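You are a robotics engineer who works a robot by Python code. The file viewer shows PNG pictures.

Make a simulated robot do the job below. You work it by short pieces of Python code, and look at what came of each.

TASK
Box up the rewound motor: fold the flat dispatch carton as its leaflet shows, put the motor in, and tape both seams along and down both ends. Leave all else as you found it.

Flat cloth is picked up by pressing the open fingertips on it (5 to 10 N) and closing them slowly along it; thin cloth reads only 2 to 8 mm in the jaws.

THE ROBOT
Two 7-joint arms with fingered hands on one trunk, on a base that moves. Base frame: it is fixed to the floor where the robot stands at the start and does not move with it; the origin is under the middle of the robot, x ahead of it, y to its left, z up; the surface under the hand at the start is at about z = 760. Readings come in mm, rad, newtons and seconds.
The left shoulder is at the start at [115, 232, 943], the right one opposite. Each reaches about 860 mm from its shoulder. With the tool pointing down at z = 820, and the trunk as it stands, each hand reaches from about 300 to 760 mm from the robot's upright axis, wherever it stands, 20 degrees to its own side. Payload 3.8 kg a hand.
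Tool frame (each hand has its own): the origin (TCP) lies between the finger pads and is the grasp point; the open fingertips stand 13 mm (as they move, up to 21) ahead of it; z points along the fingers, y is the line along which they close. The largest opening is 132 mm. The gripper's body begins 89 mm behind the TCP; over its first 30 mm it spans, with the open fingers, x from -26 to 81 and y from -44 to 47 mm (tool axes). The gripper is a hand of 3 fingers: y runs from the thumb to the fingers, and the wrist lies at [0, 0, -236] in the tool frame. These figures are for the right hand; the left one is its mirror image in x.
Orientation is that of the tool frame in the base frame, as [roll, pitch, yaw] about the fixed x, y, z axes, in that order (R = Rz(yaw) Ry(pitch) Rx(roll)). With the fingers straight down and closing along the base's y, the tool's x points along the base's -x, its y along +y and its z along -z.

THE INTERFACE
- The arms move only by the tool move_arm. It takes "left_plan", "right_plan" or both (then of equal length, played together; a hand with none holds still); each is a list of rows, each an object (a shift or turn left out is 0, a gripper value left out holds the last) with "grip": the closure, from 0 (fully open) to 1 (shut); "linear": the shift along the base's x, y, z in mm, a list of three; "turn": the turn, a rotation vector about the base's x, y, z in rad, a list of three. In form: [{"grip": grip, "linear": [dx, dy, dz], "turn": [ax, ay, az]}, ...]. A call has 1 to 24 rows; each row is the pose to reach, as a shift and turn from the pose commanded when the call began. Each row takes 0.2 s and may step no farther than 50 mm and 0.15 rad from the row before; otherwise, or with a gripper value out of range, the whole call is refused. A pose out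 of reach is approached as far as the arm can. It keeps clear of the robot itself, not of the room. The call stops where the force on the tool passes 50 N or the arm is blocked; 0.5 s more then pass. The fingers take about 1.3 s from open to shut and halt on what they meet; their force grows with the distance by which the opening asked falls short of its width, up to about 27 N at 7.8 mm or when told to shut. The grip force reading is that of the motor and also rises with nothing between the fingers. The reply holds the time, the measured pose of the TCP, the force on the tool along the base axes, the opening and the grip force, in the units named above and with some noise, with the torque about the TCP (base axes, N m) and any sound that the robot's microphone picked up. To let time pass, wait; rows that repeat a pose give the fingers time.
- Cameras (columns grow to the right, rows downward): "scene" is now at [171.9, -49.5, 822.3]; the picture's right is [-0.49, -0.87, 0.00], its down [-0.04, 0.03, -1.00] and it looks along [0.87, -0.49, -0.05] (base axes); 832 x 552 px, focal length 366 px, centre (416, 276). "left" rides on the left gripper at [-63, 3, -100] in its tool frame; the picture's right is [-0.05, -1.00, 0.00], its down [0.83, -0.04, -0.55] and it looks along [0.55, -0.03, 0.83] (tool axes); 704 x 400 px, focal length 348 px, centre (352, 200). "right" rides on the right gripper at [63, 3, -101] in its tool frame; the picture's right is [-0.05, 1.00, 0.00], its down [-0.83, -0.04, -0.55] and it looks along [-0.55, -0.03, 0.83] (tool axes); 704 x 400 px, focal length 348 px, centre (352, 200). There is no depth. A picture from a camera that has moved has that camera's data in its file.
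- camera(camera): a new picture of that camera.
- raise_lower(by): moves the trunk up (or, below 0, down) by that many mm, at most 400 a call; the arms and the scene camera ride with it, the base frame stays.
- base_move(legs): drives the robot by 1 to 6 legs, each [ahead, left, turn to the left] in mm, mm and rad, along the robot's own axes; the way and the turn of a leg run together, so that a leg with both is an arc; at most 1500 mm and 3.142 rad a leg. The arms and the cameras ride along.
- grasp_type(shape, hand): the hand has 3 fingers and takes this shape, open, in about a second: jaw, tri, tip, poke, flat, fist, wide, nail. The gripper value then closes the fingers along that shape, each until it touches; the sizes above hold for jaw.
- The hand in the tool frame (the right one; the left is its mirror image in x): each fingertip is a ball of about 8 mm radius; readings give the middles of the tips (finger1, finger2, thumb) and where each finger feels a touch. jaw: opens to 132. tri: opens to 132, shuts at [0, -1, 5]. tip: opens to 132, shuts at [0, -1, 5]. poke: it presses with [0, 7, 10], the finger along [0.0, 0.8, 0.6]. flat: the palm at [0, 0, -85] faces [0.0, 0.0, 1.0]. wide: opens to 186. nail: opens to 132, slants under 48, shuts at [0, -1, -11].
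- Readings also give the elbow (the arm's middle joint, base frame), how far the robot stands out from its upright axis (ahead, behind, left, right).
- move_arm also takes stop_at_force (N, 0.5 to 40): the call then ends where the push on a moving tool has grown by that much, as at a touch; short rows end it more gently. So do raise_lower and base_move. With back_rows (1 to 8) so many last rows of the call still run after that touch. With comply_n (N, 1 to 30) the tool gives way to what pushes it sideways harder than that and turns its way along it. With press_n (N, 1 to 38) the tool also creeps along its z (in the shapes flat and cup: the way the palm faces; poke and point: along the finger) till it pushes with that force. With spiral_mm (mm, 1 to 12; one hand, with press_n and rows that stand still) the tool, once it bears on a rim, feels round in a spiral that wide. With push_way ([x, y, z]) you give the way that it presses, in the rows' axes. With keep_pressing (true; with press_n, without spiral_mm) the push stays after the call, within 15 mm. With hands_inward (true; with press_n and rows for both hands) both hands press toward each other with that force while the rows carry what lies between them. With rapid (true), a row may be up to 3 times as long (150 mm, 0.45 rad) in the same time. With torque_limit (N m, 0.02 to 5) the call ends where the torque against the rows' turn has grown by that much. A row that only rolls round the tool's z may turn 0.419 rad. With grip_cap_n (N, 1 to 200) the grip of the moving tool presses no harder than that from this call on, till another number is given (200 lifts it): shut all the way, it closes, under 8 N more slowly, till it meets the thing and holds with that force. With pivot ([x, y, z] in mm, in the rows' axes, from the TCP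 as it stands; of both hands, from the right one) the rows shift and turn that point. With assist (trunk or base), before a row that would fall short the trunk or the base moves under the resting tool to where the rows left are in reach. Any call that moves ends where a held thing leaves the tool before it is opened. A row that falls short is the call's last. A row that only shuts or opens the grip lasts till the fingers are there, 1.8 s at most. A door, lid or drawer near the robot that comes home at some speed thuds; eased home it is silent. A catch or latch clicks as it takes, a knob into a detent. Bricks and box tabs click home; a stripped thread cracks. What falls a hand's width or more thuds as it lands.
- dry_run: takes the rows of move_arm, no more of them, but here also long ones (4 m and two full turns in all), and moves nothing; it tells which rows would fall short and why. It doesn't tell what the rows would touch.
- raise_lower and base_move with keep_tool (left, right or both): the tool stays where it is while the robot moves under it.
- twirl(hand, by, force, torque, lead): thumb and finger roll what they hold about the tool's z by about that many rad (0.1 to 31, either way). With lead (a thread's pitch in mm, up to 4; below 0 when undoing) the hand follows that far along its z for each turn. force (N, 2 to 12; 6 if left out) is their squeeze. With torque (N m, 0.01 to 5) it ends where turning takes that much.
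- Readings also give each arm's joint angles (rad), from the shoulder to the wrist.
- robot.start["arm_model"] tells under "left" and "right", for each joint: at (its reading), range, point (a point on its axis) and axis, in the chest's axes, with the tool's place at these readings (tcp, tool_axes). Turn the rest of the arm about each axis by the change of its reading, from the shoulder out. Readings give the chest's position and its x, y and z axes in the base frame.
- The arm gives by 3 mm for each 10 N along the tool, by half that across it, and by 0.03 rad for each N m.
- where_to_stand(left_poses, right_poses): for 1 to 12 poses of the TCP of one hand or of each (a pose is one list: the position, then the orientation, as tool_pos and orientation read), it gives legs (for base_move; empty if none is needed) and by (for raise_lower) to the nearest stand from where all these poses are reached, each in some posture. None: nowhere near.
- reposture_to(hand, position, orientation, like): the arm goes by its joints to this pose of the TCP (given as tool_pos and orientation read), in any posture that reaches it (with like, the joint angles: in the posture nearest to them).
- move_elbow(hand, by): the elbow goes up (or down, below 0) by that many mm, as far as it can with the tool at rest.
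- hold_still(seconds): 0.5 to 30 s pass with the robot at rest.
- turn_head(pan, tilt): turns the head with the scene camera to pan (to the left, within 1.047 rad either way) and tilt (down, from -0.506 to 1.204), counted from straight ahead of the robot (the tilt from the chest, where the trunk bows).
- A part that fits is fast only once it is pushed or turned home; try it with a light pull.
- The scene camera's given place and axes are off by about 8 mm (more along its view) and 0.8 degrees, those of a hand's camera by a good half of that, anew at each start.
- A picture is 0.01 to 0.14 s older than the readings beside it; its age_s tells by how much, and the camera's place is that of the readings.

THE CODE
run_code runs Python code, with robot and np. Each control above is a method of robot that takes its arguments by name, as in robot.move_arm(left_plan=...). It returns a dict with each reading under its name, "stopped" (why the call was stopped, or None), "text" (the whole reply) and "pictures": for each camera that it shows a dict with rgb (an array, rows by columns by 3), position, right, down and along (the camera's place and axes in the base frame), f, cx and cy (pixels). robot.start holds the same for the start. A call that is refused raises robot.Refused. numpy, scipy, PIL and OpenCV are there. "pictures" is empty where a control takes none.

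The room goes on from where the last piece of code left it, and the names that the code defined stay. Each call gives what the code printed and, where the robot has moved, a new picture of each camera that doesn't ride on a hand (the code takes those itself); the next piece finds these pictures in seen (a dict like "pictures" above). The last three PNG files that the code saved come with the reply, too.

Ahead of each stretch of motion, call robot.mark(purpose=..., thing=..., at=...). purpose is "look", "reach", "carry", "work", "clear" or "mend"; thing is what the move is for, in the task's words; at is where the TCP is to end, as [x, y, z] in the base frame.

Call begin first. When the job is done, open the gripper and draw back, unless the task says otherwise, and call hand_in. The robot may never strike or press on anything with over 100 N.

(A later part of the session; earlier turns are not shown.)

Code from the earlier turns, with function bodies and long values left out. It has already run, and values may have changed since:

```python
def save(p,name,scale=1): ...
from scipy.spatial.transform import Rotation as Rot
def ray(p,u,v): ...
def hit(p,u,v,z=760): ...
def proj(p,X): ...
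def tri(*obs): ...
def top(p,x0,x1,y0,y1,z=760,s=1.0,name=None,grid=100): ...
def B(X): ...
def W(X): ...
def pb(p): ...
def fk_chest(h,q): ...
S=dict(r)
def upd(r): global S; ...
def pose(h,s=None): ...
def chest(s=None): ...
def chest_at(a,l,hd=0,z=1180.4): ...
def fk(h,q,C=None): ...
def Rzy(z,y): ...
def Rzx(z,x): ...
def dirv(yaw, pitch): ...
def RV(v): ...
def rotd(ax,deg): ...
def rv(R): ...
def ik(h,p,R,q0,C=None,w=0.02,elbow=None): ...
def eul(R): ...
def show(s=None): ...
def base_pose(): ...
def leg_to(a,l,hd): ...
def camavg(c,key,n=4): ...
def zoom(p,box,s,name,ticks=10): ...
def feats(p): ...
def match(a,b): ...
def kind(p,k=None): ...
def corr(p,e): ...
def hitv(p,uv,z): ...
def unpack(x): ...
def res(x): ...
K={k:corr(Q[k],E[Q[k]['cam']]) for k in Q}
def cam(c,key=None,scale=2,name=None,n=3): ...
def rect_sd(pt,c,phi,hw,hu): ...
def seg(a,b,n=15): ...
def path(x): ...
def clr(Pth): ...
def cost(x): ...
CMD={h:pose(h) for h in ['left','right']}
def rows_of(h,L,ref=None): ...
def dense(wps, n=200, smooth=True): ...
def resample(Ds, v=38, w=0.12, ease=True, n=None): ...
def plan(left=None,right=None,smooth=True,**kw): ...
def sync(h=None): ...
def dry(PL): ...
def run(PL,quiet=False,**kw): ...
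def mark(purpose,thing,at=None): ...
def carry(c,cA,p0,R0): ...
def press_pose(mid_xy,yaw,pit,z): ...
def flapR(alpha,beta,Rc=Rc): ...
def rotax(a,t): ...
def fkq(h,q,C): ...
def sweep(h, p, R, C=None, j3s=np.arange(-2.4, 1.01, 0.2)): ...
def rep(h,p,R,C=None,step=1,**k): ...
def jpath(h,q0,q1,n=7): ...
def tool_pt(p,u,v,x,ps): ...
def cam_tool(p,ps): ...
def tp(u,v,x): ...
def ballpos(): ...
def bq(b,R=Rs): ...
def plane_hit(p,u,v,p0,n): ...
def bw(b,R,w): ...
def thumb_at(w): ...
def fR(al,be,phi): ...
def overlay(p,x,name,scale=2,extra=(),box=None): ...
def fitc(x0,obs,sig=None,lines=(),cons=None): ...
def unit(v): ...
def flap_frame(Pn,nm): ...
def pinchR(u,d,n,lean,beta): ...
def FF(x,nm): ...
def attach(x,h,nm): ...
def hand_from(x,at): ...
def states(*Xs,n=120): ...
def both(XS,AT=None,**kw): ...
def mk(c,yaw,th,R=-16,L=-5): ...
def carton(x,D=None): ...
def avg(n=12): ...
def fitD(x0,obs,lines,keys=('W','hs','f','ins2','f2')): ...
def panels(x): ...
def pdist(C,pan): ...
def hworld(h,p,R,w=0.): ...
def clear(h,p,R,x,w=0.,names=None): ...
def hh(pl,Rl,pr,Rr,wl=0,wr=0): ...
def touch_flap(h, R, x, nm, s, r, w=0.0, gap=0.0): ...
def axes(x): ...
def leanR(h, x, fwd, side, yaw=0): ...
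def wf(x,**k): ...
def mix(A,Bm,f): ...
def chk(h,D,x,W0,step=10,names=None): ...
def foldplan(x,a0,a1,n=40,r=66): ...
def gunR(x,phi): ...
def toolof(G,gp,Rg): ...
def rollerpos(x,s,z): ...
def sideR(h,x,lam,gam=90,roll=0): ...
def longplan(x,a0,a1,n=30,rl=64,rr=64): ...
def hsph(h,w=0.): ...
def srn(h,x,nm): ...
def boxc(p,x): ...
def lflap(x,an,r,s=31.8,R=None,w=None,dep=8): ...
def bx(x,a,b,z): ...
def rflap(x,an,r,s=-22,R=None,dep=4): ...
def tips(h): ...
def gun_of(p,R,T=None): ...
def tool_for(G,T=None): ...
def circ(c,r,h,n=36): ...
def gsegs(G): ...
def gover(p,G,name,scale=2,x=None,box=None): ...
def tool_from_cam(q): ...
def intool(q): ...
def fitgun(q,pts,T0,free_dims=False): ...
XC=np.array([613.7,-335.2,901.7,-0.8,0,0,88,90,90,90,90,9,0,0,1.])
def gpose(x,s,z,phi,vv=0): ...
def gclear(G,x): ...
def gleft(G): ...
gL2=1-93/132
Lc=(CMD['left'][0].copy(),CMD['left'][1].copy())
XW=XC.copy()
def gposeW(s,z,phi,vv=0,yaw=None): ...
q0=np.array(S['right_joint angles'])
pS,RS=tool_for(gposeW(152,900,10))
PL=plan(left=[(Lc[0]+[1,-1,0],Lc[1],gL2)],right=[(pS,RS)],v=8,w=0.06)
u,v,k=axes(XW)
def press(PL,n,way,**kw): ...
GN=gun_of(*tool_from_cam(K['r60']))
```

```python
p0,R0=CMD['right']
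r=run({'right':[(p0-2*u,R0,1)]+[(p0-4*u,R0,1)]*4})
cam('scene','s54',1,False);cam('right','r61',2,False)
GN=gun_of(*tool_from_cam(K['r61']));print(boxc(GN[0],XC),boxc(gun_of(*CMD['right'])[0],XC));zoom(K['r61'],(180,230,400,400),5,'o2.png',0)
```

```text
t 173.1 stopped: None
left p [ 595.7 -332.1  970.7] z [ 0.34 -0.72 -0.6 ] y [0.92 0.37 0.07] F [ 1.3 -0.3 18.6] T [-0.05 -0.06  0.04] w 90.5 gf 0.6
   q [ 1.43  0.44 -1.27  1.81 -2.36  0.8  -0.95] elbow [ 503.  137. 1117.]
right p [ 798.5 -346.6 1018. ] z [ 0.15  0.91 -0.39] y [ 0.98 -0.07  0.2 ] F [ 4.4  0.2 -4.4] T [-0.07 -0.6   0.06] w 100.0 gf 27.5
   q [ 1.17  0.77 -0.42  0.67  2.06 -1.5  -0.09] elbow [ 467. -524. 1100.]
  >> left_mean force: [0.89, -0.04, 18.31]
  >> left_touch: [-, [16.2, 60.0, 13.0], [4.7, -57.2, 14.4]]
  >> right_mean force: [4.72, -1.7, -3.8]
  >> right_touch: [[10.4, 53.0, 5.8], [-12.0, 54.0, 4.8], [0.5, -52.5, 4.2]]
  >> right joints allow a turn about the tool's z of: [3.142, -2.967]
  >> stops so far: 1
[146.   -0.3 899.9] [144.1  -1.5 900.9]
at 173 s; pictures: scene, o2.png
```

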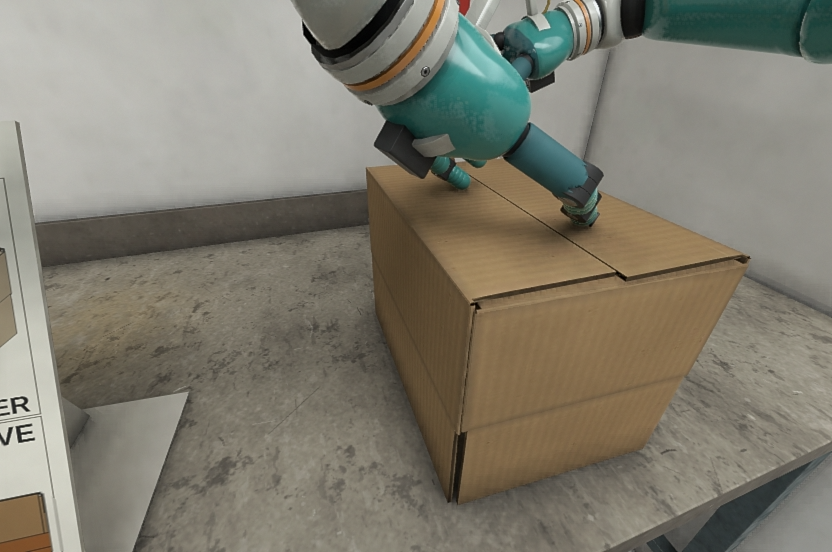

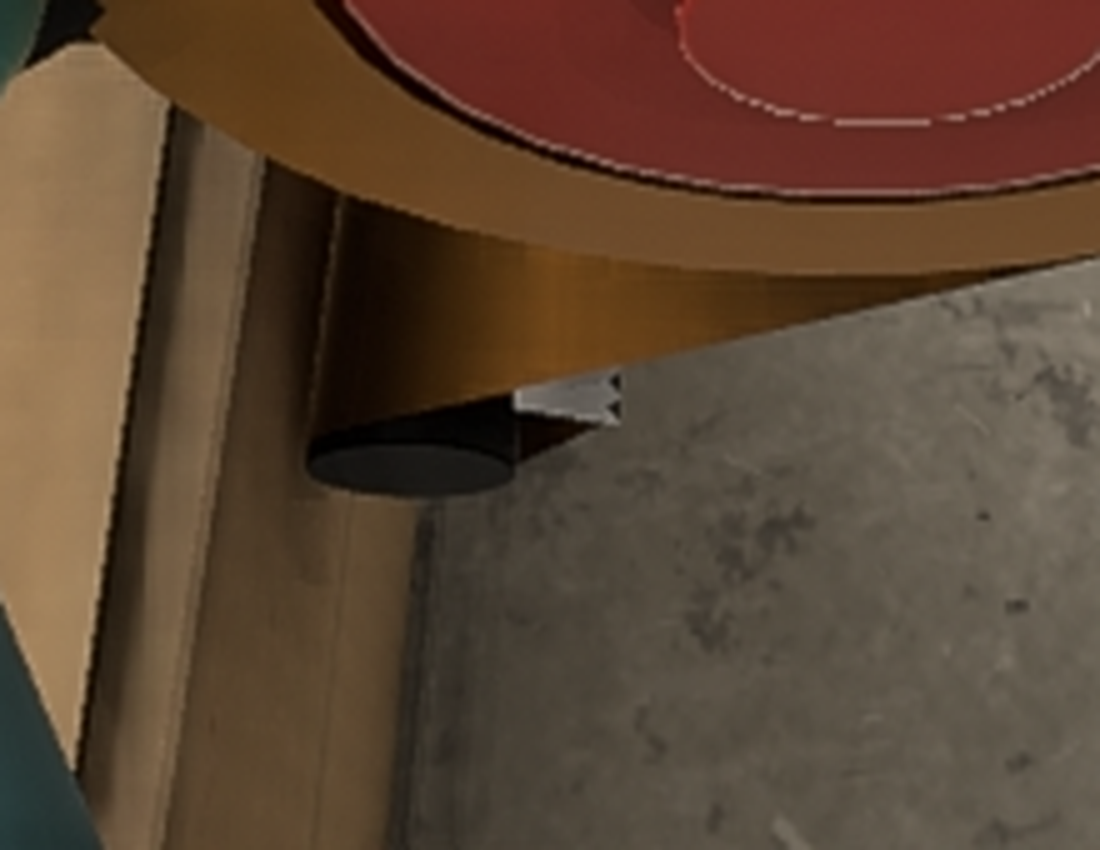

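```python
p0,R0=CMD['right']
mark('work','tape',p0+28*k)
r=run({'right':[(p0+z*k,R0,1) for z in (3,8,14,20,25,28,28,28)]})
cam('scene','s55',1,False);cam('right','r62',2,False)
GN=gun_of(*tool_from_cam(K['r62']));print(boxc(GN[0],XC),boxc(gun_of(*CMD['right'])[0],XC));zoom(K['r62'],(180,230,400,400),5,'o2.png',0)
```

```text
t 174.8 stopped: None
left p [ 595.8 -332.2  970.7] z [ 0.34 -0.72 -0.6 ] y [0.92 0.37 0.07] F [ 1.2  1.2 18.2] T [-0.06 -0.04  0.03] w 90.5 gf 0.4
   q [ 1.43  0.44 -1.27  1.81 -2.36  0.8  -0.95] elbow [ 503.  137. 1117.]
right p [ 797.1 -346.4 1046.5] z [ 0.15  0.91 -0.39] y [ 0.98 -0.07  0.2 ] F [ 5.3 -0.  -4.5] T [-0.06 -0.64  0.06] w 100.0 gf 27.2
   q [ 1.19  0.79 -0.41  0.71  2.06 -1.51 -0.03] elbow [ 468. -527. 1114.]
  >> left_mean force: [1.04, 0.08, 18.07]
  >> left_touch: [-, [15.9, 59.9, 12.9], [5.5, -57.5, 14.2]]
  >> right_mean force: [4.8, -2.1, -4.26]
  >> right_touch: [[10.8, 53.0, 4.8], [-11.7, 54.0, 4.5], [-0.2, -51.8, 4.2]]
  >> right joints allow a turn about the tool's z of: [3.142, -2.967]
  >> heard: rip
  >> stops so far: 1
[146.9  -0.9 927.8] [144.1  -1.5 928.9]
at 175 s; pictures: scene, o2.png
```

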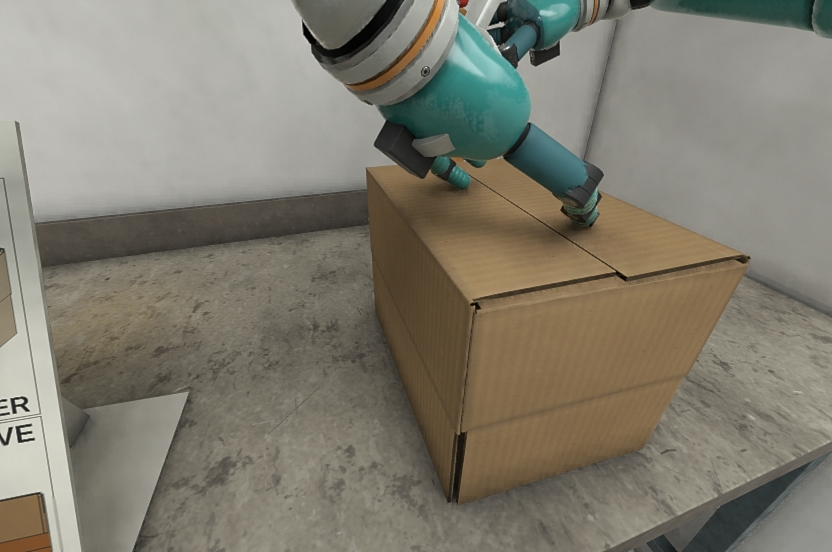

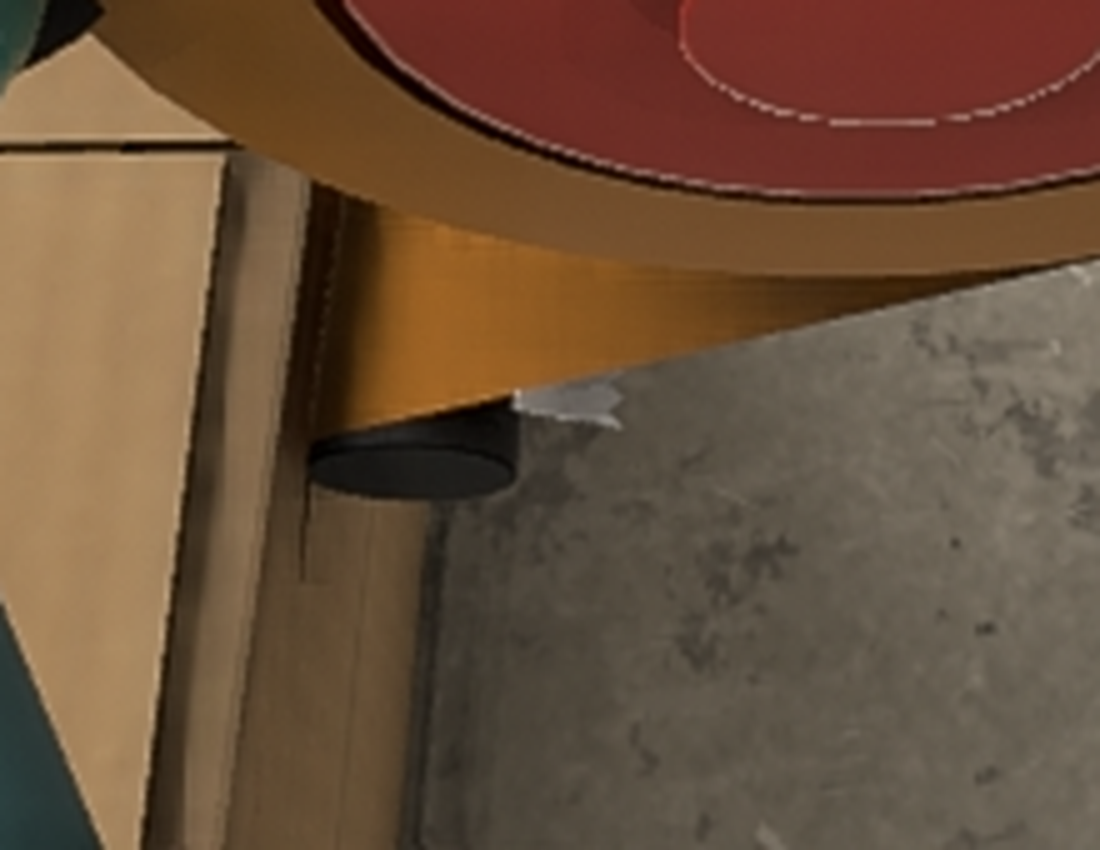

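```python
def gpath(pts,vv=-1.5):
    # pts: (s,z,phi,yaw)
    return [tool_for(gposeW(s,z,ph,vv,yw))+(1,) for s,z,ph,yw in pts]
g=gun_of(*CMD['right']);print(boxc(g[0],XC),Rot.from_matrix(gposeW(0,0,10)[1].T@g[1]).as_rotvec(degrees=True))
pts=[(144.1,z,10,-3) for z in (932,938,944,949)]
for a in (0,18,36,54,72,90):
    rr=10.6+2.2*a/90;pts.append((133.5+rr*np.cos(np.radians(a)),952+rr*np.sin(np.radians(a)),10+a/90*2,-3+a/90))
pts+=[(s,964.8,12+(133.5-s)/45*8,-2+(133.5-s)/45*1.2) for s in (128,121,113,105,97,91,88,88)]
PL={'right':gpath(pts)}
print('left',[gleft(gun_of(p,R)) for p,R,_ in PL['right'][-4:]],hh(*pose('left'),*PL['right'][-1][:2],92,100))
r=dry(PL)
mark('work','tape',PL['right'][-1][0])
r=run(PL)
cam('scene','s56',2,'s56.png');cam('right','r63',1,'r63.png');cam('left','l56',2,'l56.png')
GN=gun_of(*tool_from_cam(K['r63']));print(boxc(GN[0],XC),boxc(gun_of(*CMD['right'])[0],XC))
```

```text
[144.1  -1.5 928.9] [ 0.371 -0.156  0.55 ]
left [41.4, 34.8, 31.6, 31.6] 59.2
DRY 18 rows: every row is in reach
right fingertips at the last pose, as now bent (base frame): [[603.0, -587.0, 1114.0], [607.0, -599.0, 1094.0], [503.0, -551.0, 1065.0]]
t 178.6 stopped: None
left p [ 595.6 -332.2  970.7] z [ 0.34 -0.72 -0.6 ] y [0.92 0.38 0.07] F [ 1.3  0.4 16.5] T [-0.11 -0.04  0.06] w 90.8 gf 0.6
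   q [ 1.43  0.44 -1.27  1.81 -2.36  0.8  -0.94] elbow [ 501.  137. 1112.]
right p [ 718.8 -343.4 1087.3] z [ 0.16  0.92 -0.37] y [ 0.94 -0.03  0.34] F [ 0.8 -1.3 -2.7] T [ 0.   -0.01 -0.01] w 99.9 gf 26.8
   q [ 0.91  0.99 -0.27  1.32  2.13 -1.36  0.12] elbow [ 402. -600. 1084.]
  >> left_touch: [-, [16.6, 60.1, 13.2], [4.7, -56.5, 13.9]]
  >> right_touch: [[11.5, 52.9, 5.1], [-12.0, 52.2, 4.5], [0.3, -51.8, 3.4]]
  >> right joints allow a turn about the tool's z of: [3.142, -3.142]
  >> heard: rip
  >> stops so far: 1
[ 85.2  -0.4 963.9] [ 88.   -1.5 964.8]
at 179 s; pictures: scene, s56.png, r63.png, l56.png
```

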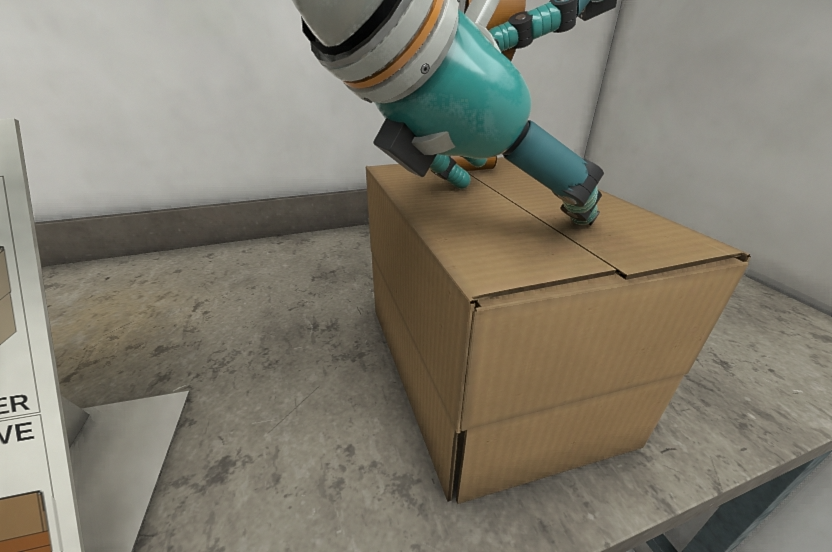

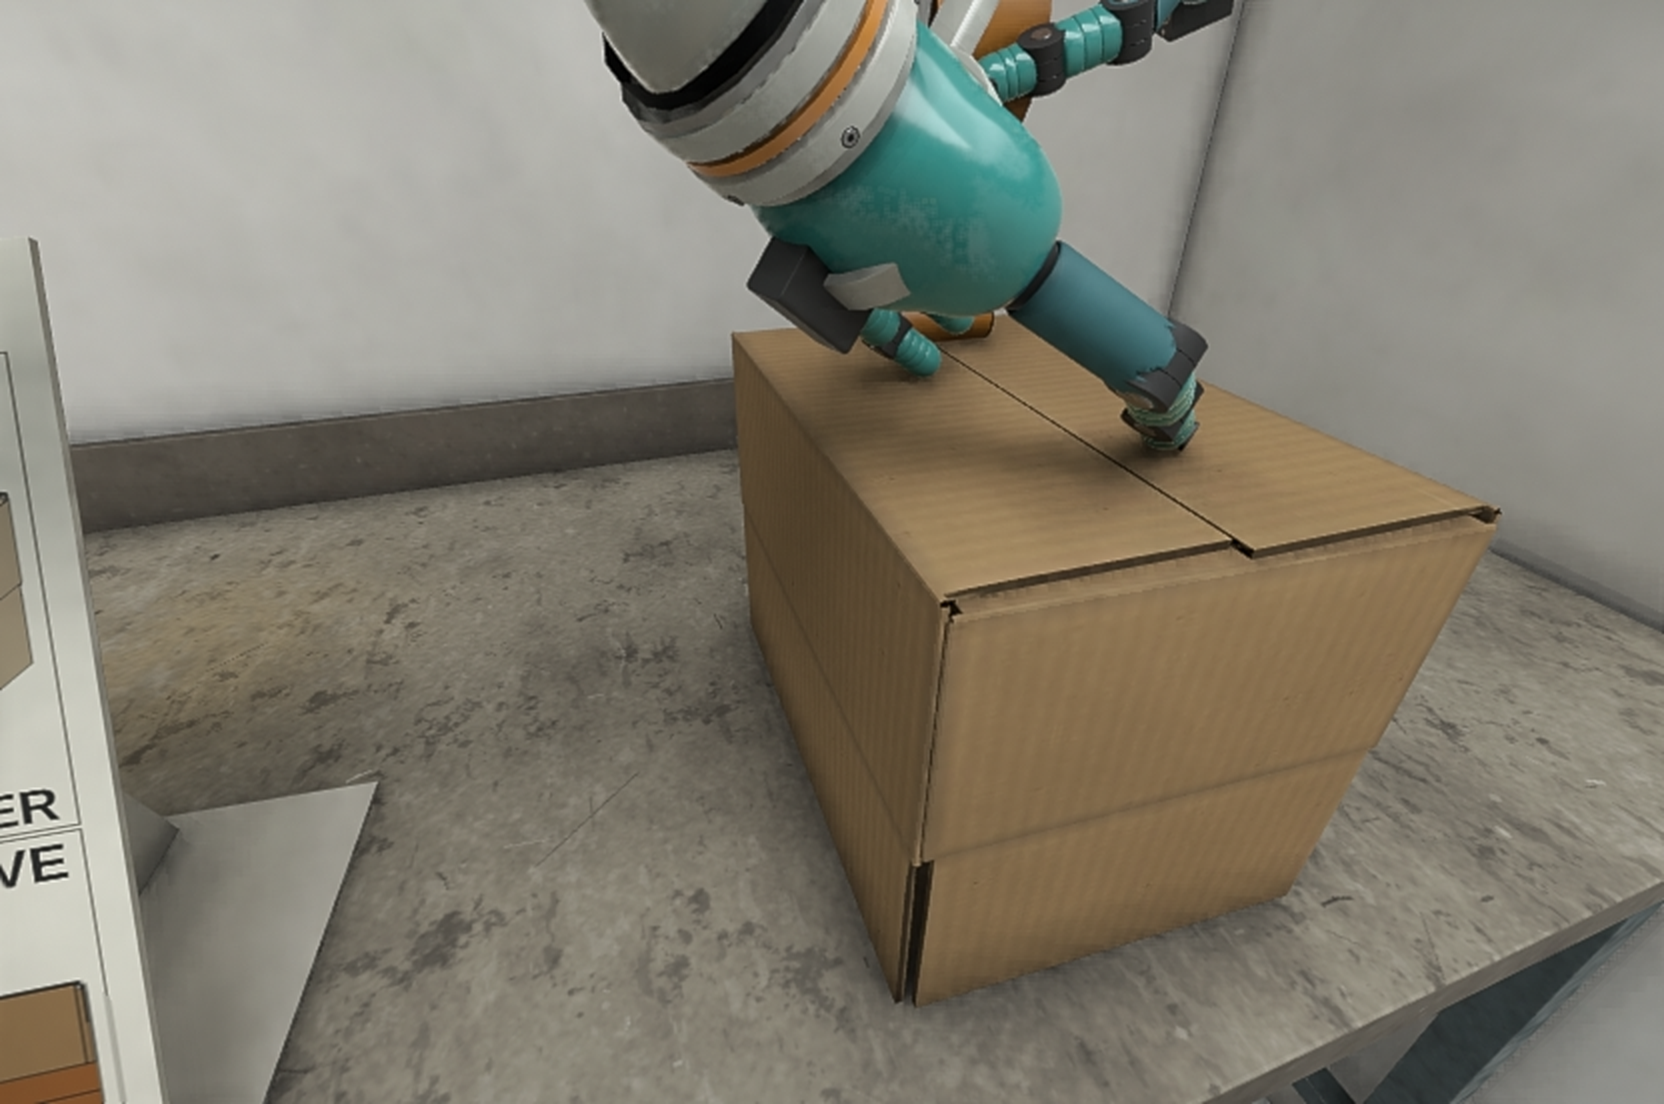

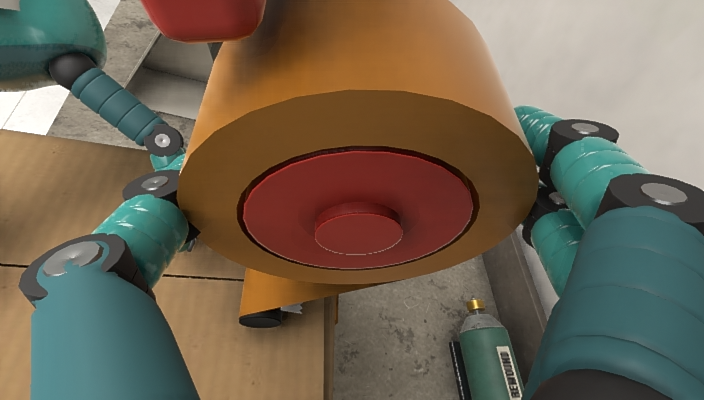

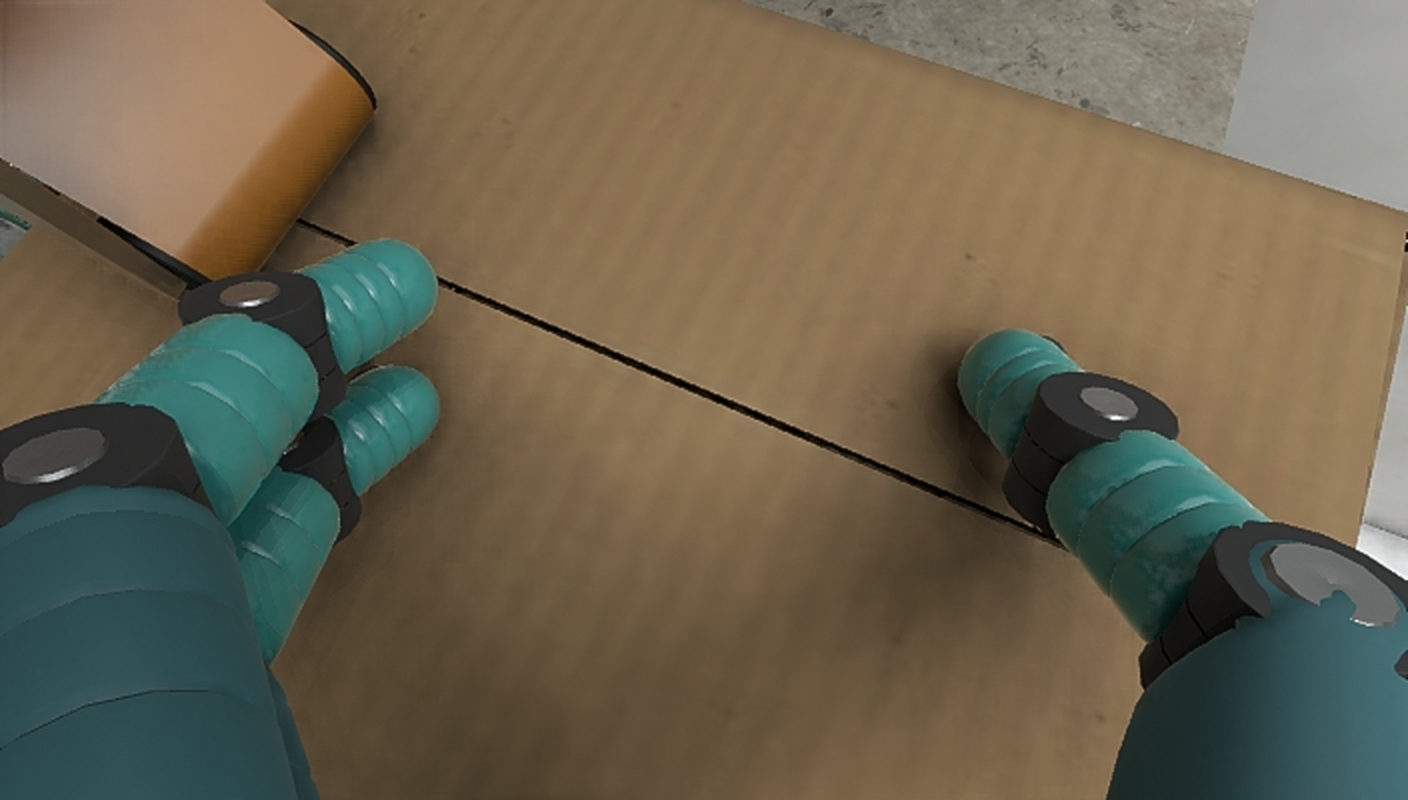

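```python
zoom(K['r63'],(220,260,380,360),8,'g1.png',0)
print(proj(K['r63'],np.array([bx(XC,s,vv,952) for s in (90,110,130) for vv in (-24,0)])).round(0))
```

```text
[[267. 320.]
 [271. 282.]
 [299. 321.]
 [301. 284.]
 [330. 322.]
 [330. 286.]]
at 179 s; pictures: g1.png
```

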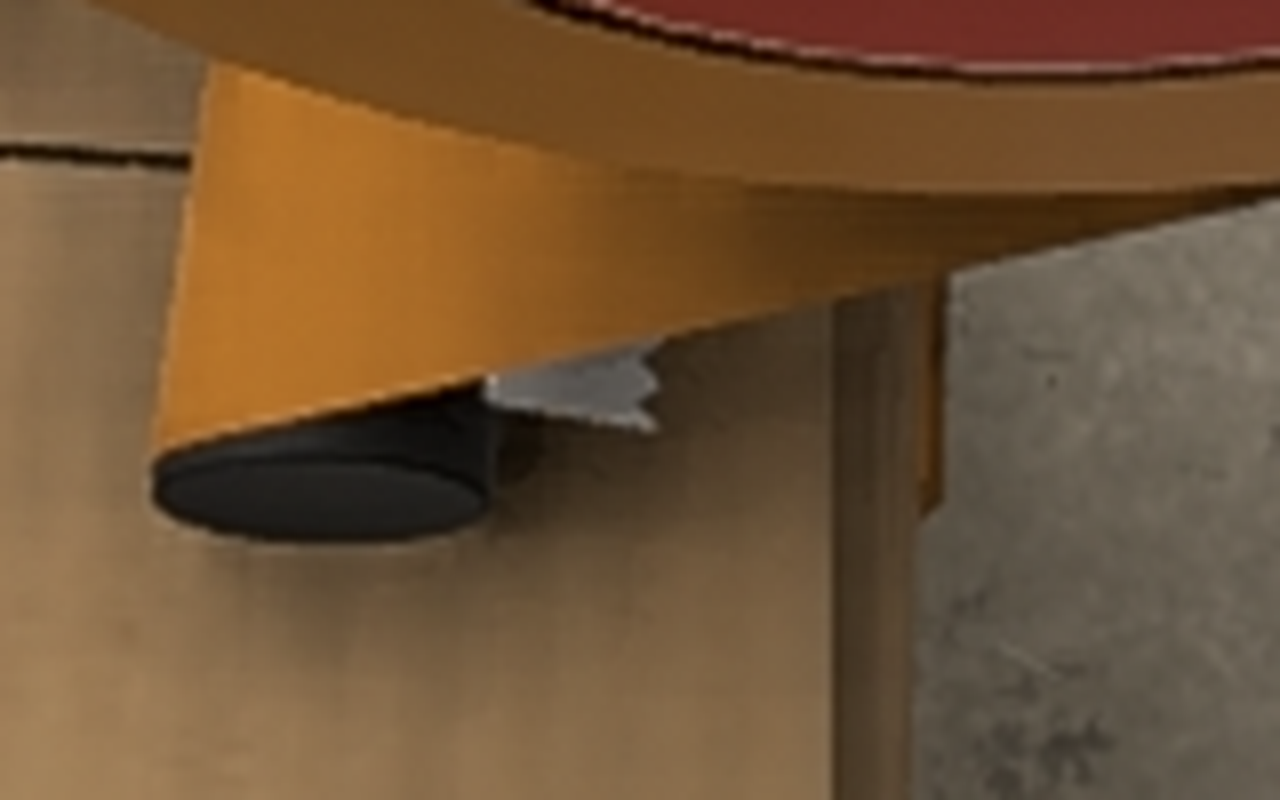

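```python
pts=[(90,966.8,20,-.8),(98,967.5,19,-1),(110,967.5,17,-1.2),(122,967.3,15,-1.6),(130,966.5,14,-2),(132,966,14,-2),(132,966,14,-2)]
PL={'right':gpath(pts)}
mark('mend','tape',PL['right'][-1][0])
r=run(PL)
cam('right','r64',1,False);zoom(K['r64'],(200,250,360,350),5,'g1.png',0)
PL={'right':gpath([(132,964,14,-2),(132,962,14,-2)]+[(132,961.3,14,-2)]*4)}
r=run(PL)
cam('right','r65',1,False);zoom(K['r65'],(200,250,360,350),5,'g2.png',0);cam('left','l57',1,'l57.png')
GN=gun_of(*tool_from_cam(K['r65']));print(boxc(GN[0],XC),boxc(gun_of(*CMD['right'])[0],XC))
```

```text
t 180.1 stopped: None
left p [ 595.6 -332.2  970.7] z [ 0.34 -0.72 -0.6 ] y [0.92 0.37 0.07] F [ 2.1  0.6 17.6] T [-0.08 -0.07  0.  ] w 90.8 gf 0.2
   q [ 1.43  0.44 -1.27  1.81 -2.36  0.8  -0.94] elbow [ 501.  137. 1112.]
right p [ 775.9 -343.7 1084.4] z [ 0.13  0.91 -0.38] y [ 0.97 -0.04  0.23] F [-0.2  0.2 -4.1] T [-0.   -0.05  0.  ] w 99.9 gf 26.8
   q [ 1.15  0.87 -0.37  0.92  2.08 -1.5   0.07] elbow [ 453. -551. 1114.]
  >> left_touch: [-, [16.3, 59.9, 13.5], [5.3, -57.0, 14.3]]
  >> right_touch: [[12.3, 53.0, 4.4], [-11.5, 53.1, 5.0], [0.2, -51.6, 4.1]]
  >> right joints allow a turn about the tool's z of: [3.142, -3.142]
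  >> stops so far: 1
t 181.4 stopped: None
left p [ 595.5 -332.3  970.7] z [ 0.34 -0.72 -0.6 ] y [0.92 0.38 0.07] F [ 2.  -1.2 18.1] T [-0.11 -0.05  0.04] w 90.8 gf 0.1
   q [ 1.43  0.44 -1.27  1.81 -2.36  0.8  -0.95] elbow [ 501.  137. 1112.]
right p [ 775.4 -344.9 1082.9] z [ 0.14  0.91 -0.38] y [ 0.97 -0.05  0.23] F [1.6 0.1 3.9] T [0.04 0.13 0.01] w 99.9 gf 27.3
   q [ 1.14  0.87 -0.37  0.91  2.08 -1.5   0.07] elbow [ 452. -551. 1110.]
  >> left_mean force: [2.71, -1.05, 18.04]
  >> left_touch: [-, [15.6, 60.1, 13.7], [4.8, -56.7, 13.3]]
  >> right_mean force: [0.41, -1.24, 3.36]
  >> right_touch: [[12.0, 53.0, 6.2], [-11.6, 52.9, 4.5], [-0.2, -52.5, 3.4]]
  >> right joints allow a turn about the tool's z of: [3.142, -3.142]
  >> heard: rip
  >> stops so far: 1
[127.9   0.2 963.3] [132.   -1.5 961.3]
at 181 s; pictures: scene, g1.png, g2.png, l57.png
```

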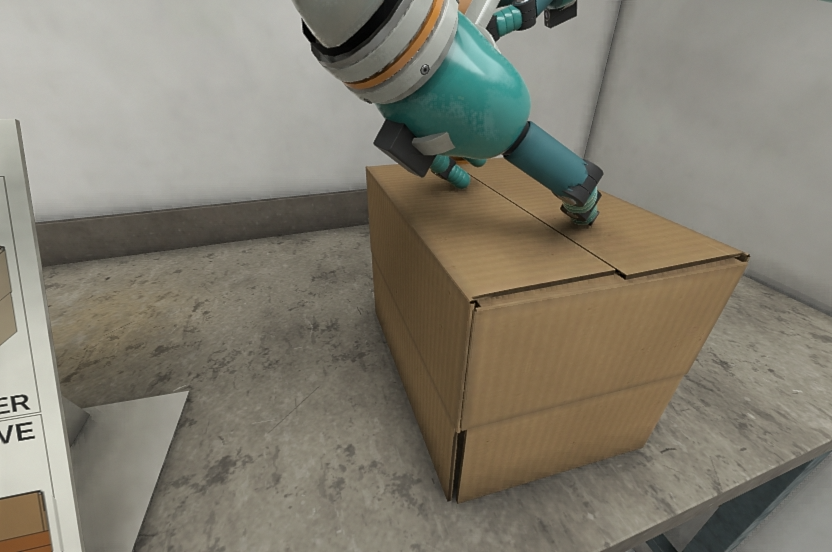

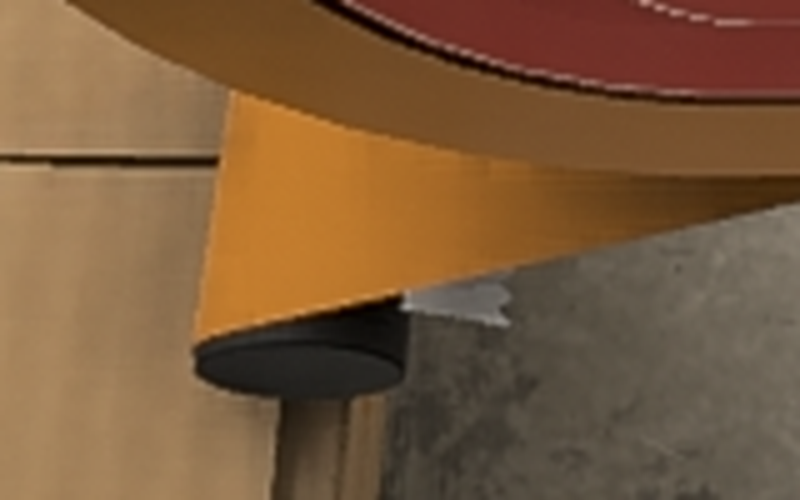

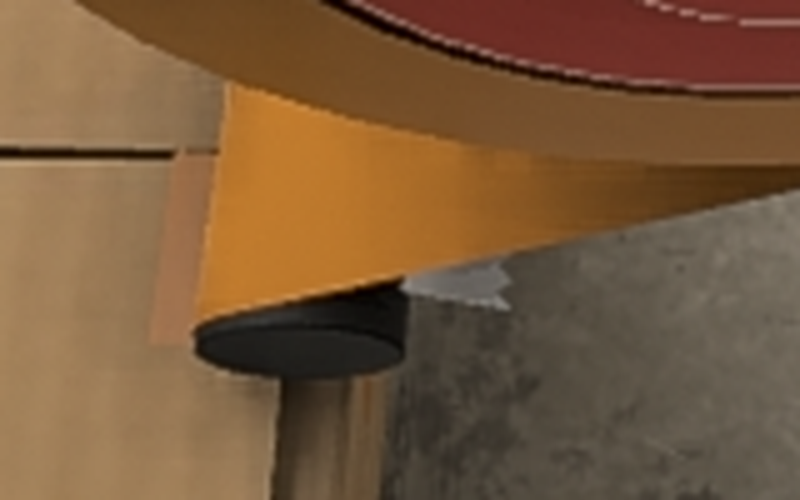

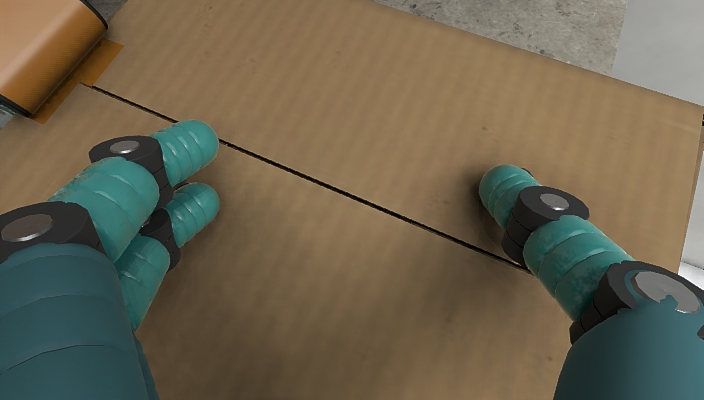

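```python
pts=[(s,961.2,14+(132-s)/48*7,-2+(132-s)/48*1.2) for s in (129,123,115,107,99,92,87,84,84,84)]
PL={'right':gpath(pts)}
print([gleft(gun_of(p,R)) for p,R,_ in PL['right'][-2:]])
mark('work','tape',PL['right'][-1][0])
r=run(PL)
cam('right','r66',1,False);zoom(K['r66'],(200,240,380,350),5,'g1.png',0);cam('left','l58',1,'l58.png')
GN=gun_of(*tool_from_cam(K['r66']));print(boxc(GN[0],XC),boxc(gun_of(*CMD['right'])[0],XC))
```

```text
[28.1, 28.1]
t 183.5 stopped: None
left p [ 595.4 -332.2  970.7] z [ 0.34 -0.72 -0.6 ] y [0.92 0.38 0.07] F [ 2.1  0.1 17.8] T [-0.05 -0.03  0.  ] w 90.8 gf 0.1
   q [ 1.43  0.44 -1.27  1.81 -2.36  0.8  -0.95] elbow [ 502.  135. 1116.]
right p [ 714.  -342.8 1086.7] z [ 0.17  0.92 -0.36] y [ 0.93 -0.03  0.36] F [0.5 0.6 4.5] T [ 0.01 -0.01 -0.01] w 99.9 gf 26.9
   q [ 0.88  0.99 -0.26  1.35  2.13 -1.35  0.11] elbow [ 394. -602. 1078.]
  >> left_mean force: [1.69, -1.06, 17.36]
  >> left_touch: [-, [16.1, 60.1, 13.0], [4.9, -57.5, 13.6]]
  >> right_mean force: [1.36, -0.19, 4.31]
  >> right_touch: [[11.3, 52.8, 4.9], [-12.4, 53.4, 4.9], [-0.2, -52.0, 4.0]]
  >> right joints allow a turn about the tool's z of: [3.316, -3.142]
  >> heard: rip
  >> stops so far: 1
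[ 81.9   0.9 964. ] [ 84.   -1.5 961.2]
at 184 s; pictures: scene, g1.png, l58.png
```

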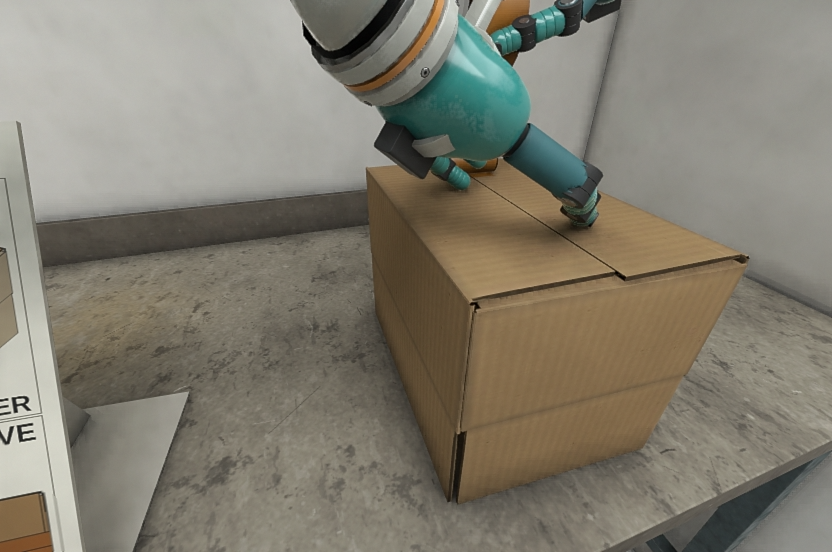

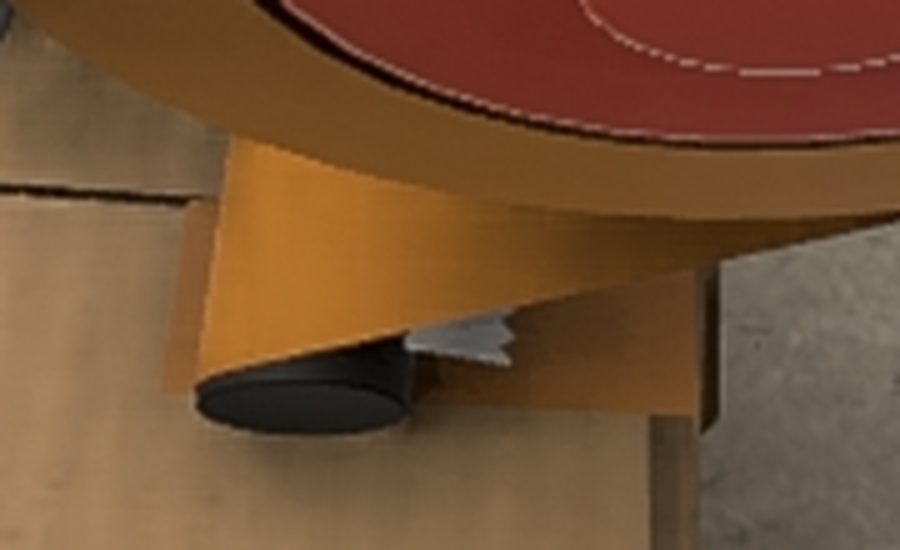

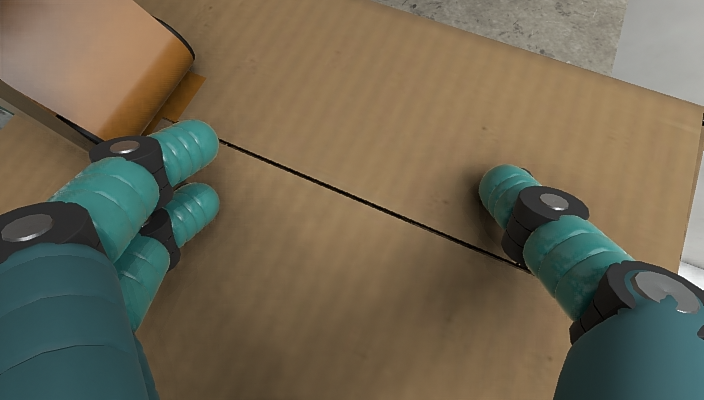

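```python
u,v,k=axes(XC)
pl0,Rl0=CMD['left'];print(boxc(pl0,XC),boxc(pose('left')[0],XC))
Rl4=rotd(k,-21)@Rl0;pl4=bx(XC,-28,64,pl0[2]+1.3)
print([boxc(pl4+Rl4@np.array(t),XC) for t in S['left_fingertips']])
PL=plan(left=[(pl0+16*k+2*v,Rl0,gL2),((pl0+pl4)/2+20*k,mix(Rl0,Rl4,.55),gL2),(pl4+15*k,Rl4,gL2),(pl4,Rl4,gL2)],v=16,w=0.1);PL['left']+=[PL['left'][-1]]*2
r=dry(PL)
mark('work','carton',pl4)
r=run(PL)
cam('left','l59',1,'l59.png');cam('scene','s57',2,'s57.png');print([boxc(t,XC) for t in tips('left')])
```

```text
[-18.2   4.  962.4] [-18.3   2.8 970.7]
[array([ 25.6,  55.1, 973.1]), array([ 29.4,  70.2, 956.1]), array([-79.4,  57.9, 957.5])]
DRY 10 rows: every row is in reach
left fingertips at the last pose, as now bent (base frame): [[498.0, -489.0, 970.0], [508.0, -476.0, 952.0], [402.0, -447.0, 954.0]]
t 185.7 stopped: None
left p [ 585.  -271.7  969.3] z [ 0.07 -0.79 -0.61] y [1.   0.03 0.07] F [-1.1 -0.7 15.1] T [-0.03 -0.26  0.25] w 92.4 gf 0.0
   q [ 1.47  0.67 -1.34  1.78 -1.58  0.55 -1.83] elbow [ 493.  202. 1150.]
right p [ 713.5 -342.9 1086.6] z [ 0.16  0.92 -0.36] y [ 0.93 -0.03  0.35] F [1.8 0.5 5.8] T [ 0.01 -0.01  0.02] w 99.9 gf 26.7
   q [ 0.88  0.99 -0.26  1.35  2.14 -1.35  0.11] elbow [ 396. -602. 1079.]
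  >> left_mean force: [-0.79, 0.57, 15.74]
  >> left_touch: [-, [15.8, 58.7, 12.6], [5.2, -61.4, 12.7]]
  >> right_mean force: [0.81, -0.59, 4.27]
  >> right_touch: [[12.0, 53.0, 4.7], [-11.4, 53.2, 4.7], [0.1, -52.0, 3.5]]
  >> left joints allow a turn about the tool's z of: [1.047, -6.283]
  >> stops so far: 1
[array([ 24. ,  54.2, 979.3]), array([ 26.3,  68.9, 960.6]), array([-83.9,  58. , 962.7])]
at 186 s; pictures: scene, l59.png, s57.png
```

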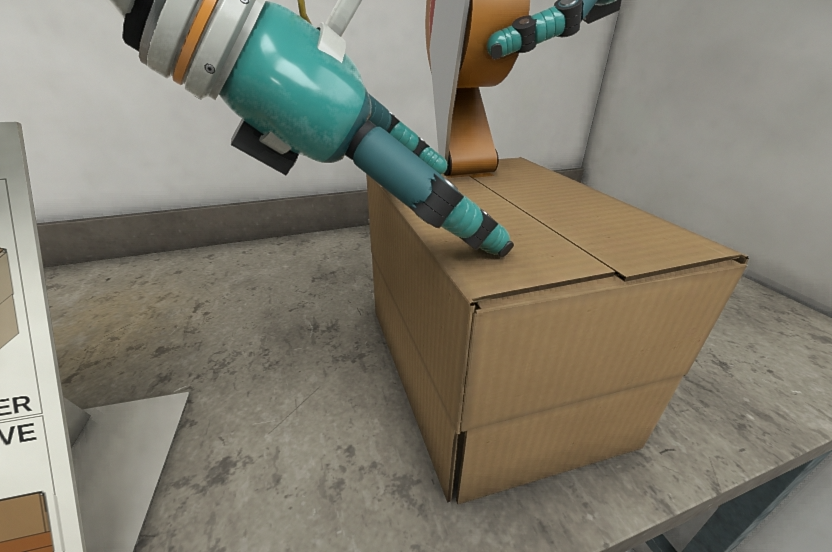

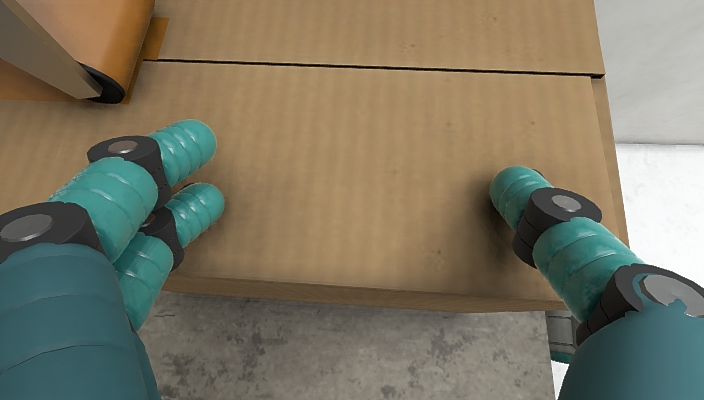

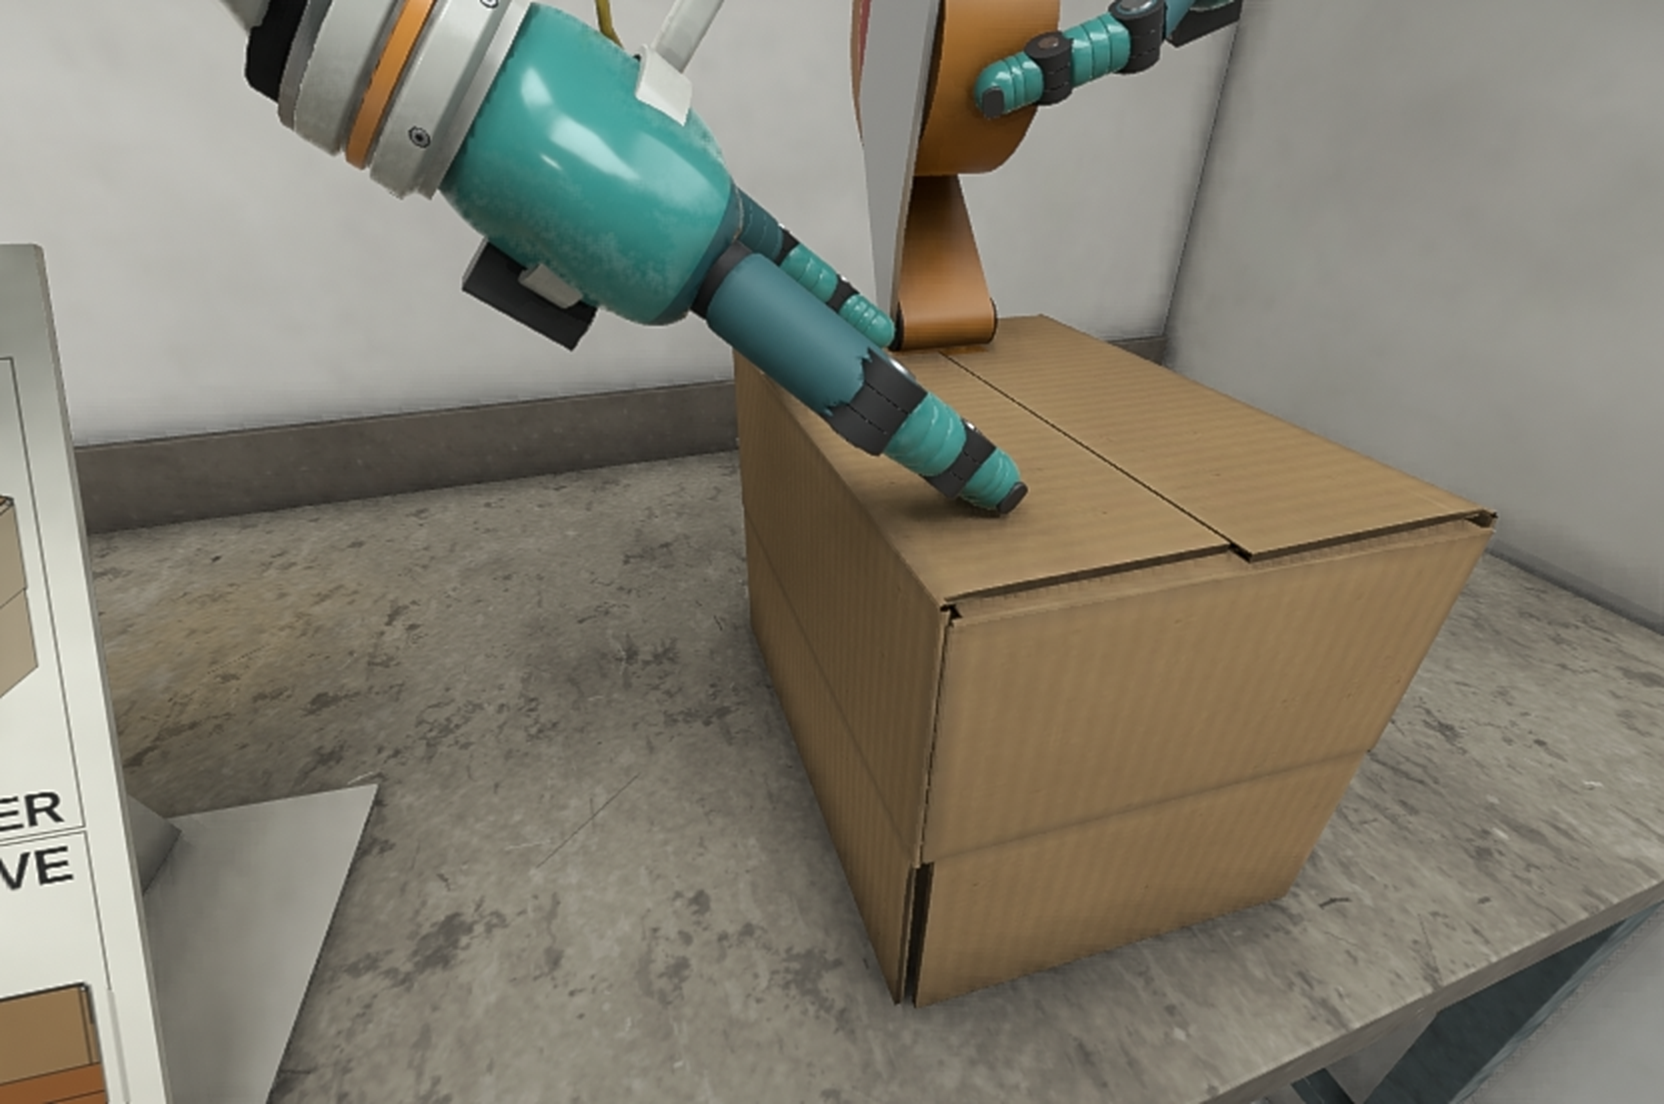

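```python
def gposeW(s,z,phi,vv=0,yaw=None):
    xx=XC.copy();xx[3]=XW[3] if yaw is None else yaw
    return bx(XC,s,vv,z),gunR(xx,phi)
ss=list(np.r_[80,np.arange(72,-110,-12),-115,-118,-118,-118])
pts=[(s,960.8,21+(84-s)/202*16,-0.8-max(0,-s-60)/58*1.0) for s in ss]
PL={'right':gpath(pts,-1.2)}
print('left',min(gleft(gun_of(p,R)) for p,R,_ in PL['right']),min(hh(*pose('left'),p,R,92,100) for p,R,_ in PL['right']))
near=[(-131,958,41,-3),(-141,950,45,-3),(-141,898,46,-3)]
r=dry({'right':PL['right']+gpath(near)})
for p,R,_ in gpath(near)[-1:]: rep('right',p,R,step=2,j3s=np.arange(-1.2,0.9,0.2))
if 'every row is in reach' in r['text']:
    mark('work','tape',PL['right'][-1][0])
    r=run(PL)
    cam('scene','s58',2,'s58.png');cam('right','r67',1,'r67.png');cam('left','l60',1,'l60.png')
    GN=gun_of(*tool_from_cam(K['r67']));print(boxc(GN[0],XC),boxc(gun_of(*CMD['right'])[0],XC))
```

```text
left 18.9 78.0
DRY 24 rows: every row is in reach
right fingertips at the last pose, as now bent (base frame): [[322.0, -476.0, 1064.0], [332.0, -491.0, 1048.0], [253.0, -449.0, 973.0]]
   q [ 0.55  2.05 -1.2   2.45] el [ 199. -671. 1305.] | B1 [-2.53 -0.65 -1.97] ok | B2 [0.61 0.65 1.18] ok
   q [ 0.13  2.09 -0.8   2.44] el [ 213. -664. 1318.] | B1 [-2.41 -0.7  -2.06] ok | B2 [0.73 0.7  1.08] ok
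   q [-0.38  2.28 -0.4   2.41] el [ 262. -630. 1353.] | B1 [-2.17 -0.88 -2.28] ok | B2 [0.97 0.88 0.86] ok
   q [-0.09  0.39  0.6   2.42] el [ 126. -514.  890.] | B1 [ 1.84 -1.56 -0.04] ok | B2 [-1.3   1.56  3.1 ] --
t 190.3 stopped: None
left p [ 585.3 -271.5  969.5] z [ 0.06 -0.79 -0.61] y [1.   0.02 0.07] F [-0.2  0.7 14.6] T [-0.05 -0.04 -0.03] w 93.0 gf 0.1
   q [ 1.47  0.67 -1.34  1.78 -1.58  0.55 -1.84] elbow [ 493.  202. 1150.]
right p [ 476.9 -339.8 1086. ] z [ 0.28  0.91 -0.31] y [ 0.79 -0.04  0.61] F [1.  0.1 6.6] T [ 0.02 -0.38  0.  ] w 99.9 gf 27.3
   q [-0.1   1.1   0.44  2.33  2.18 -1.03  0.08] elbow [ 161. -670. 1039.]
  >> left_mean force: [-0.3, 0.65, 15.54]
  >> left_touch: [-, [16.6, 58.0, 14.4], [5.4, -61.6, 13.2]]
  >> right_mean force: [1.06, -0.22, 6.04]
  >> right_touch: [[11.0, 52.3, 4.8], [-11.6, 54.1, 5.2], [0.2, -52.2, 4.1]]
  >> right joints allow a turn about the tool's z of: [3.491, -3.491]
  >> heard: rip, rip, rip
  >> stops so far: 1
[-120.     1.   964.3] [-118.    -1.2  960.8]
at 190 s; pictures: scene, s58.png, r67.png, l60.png
```

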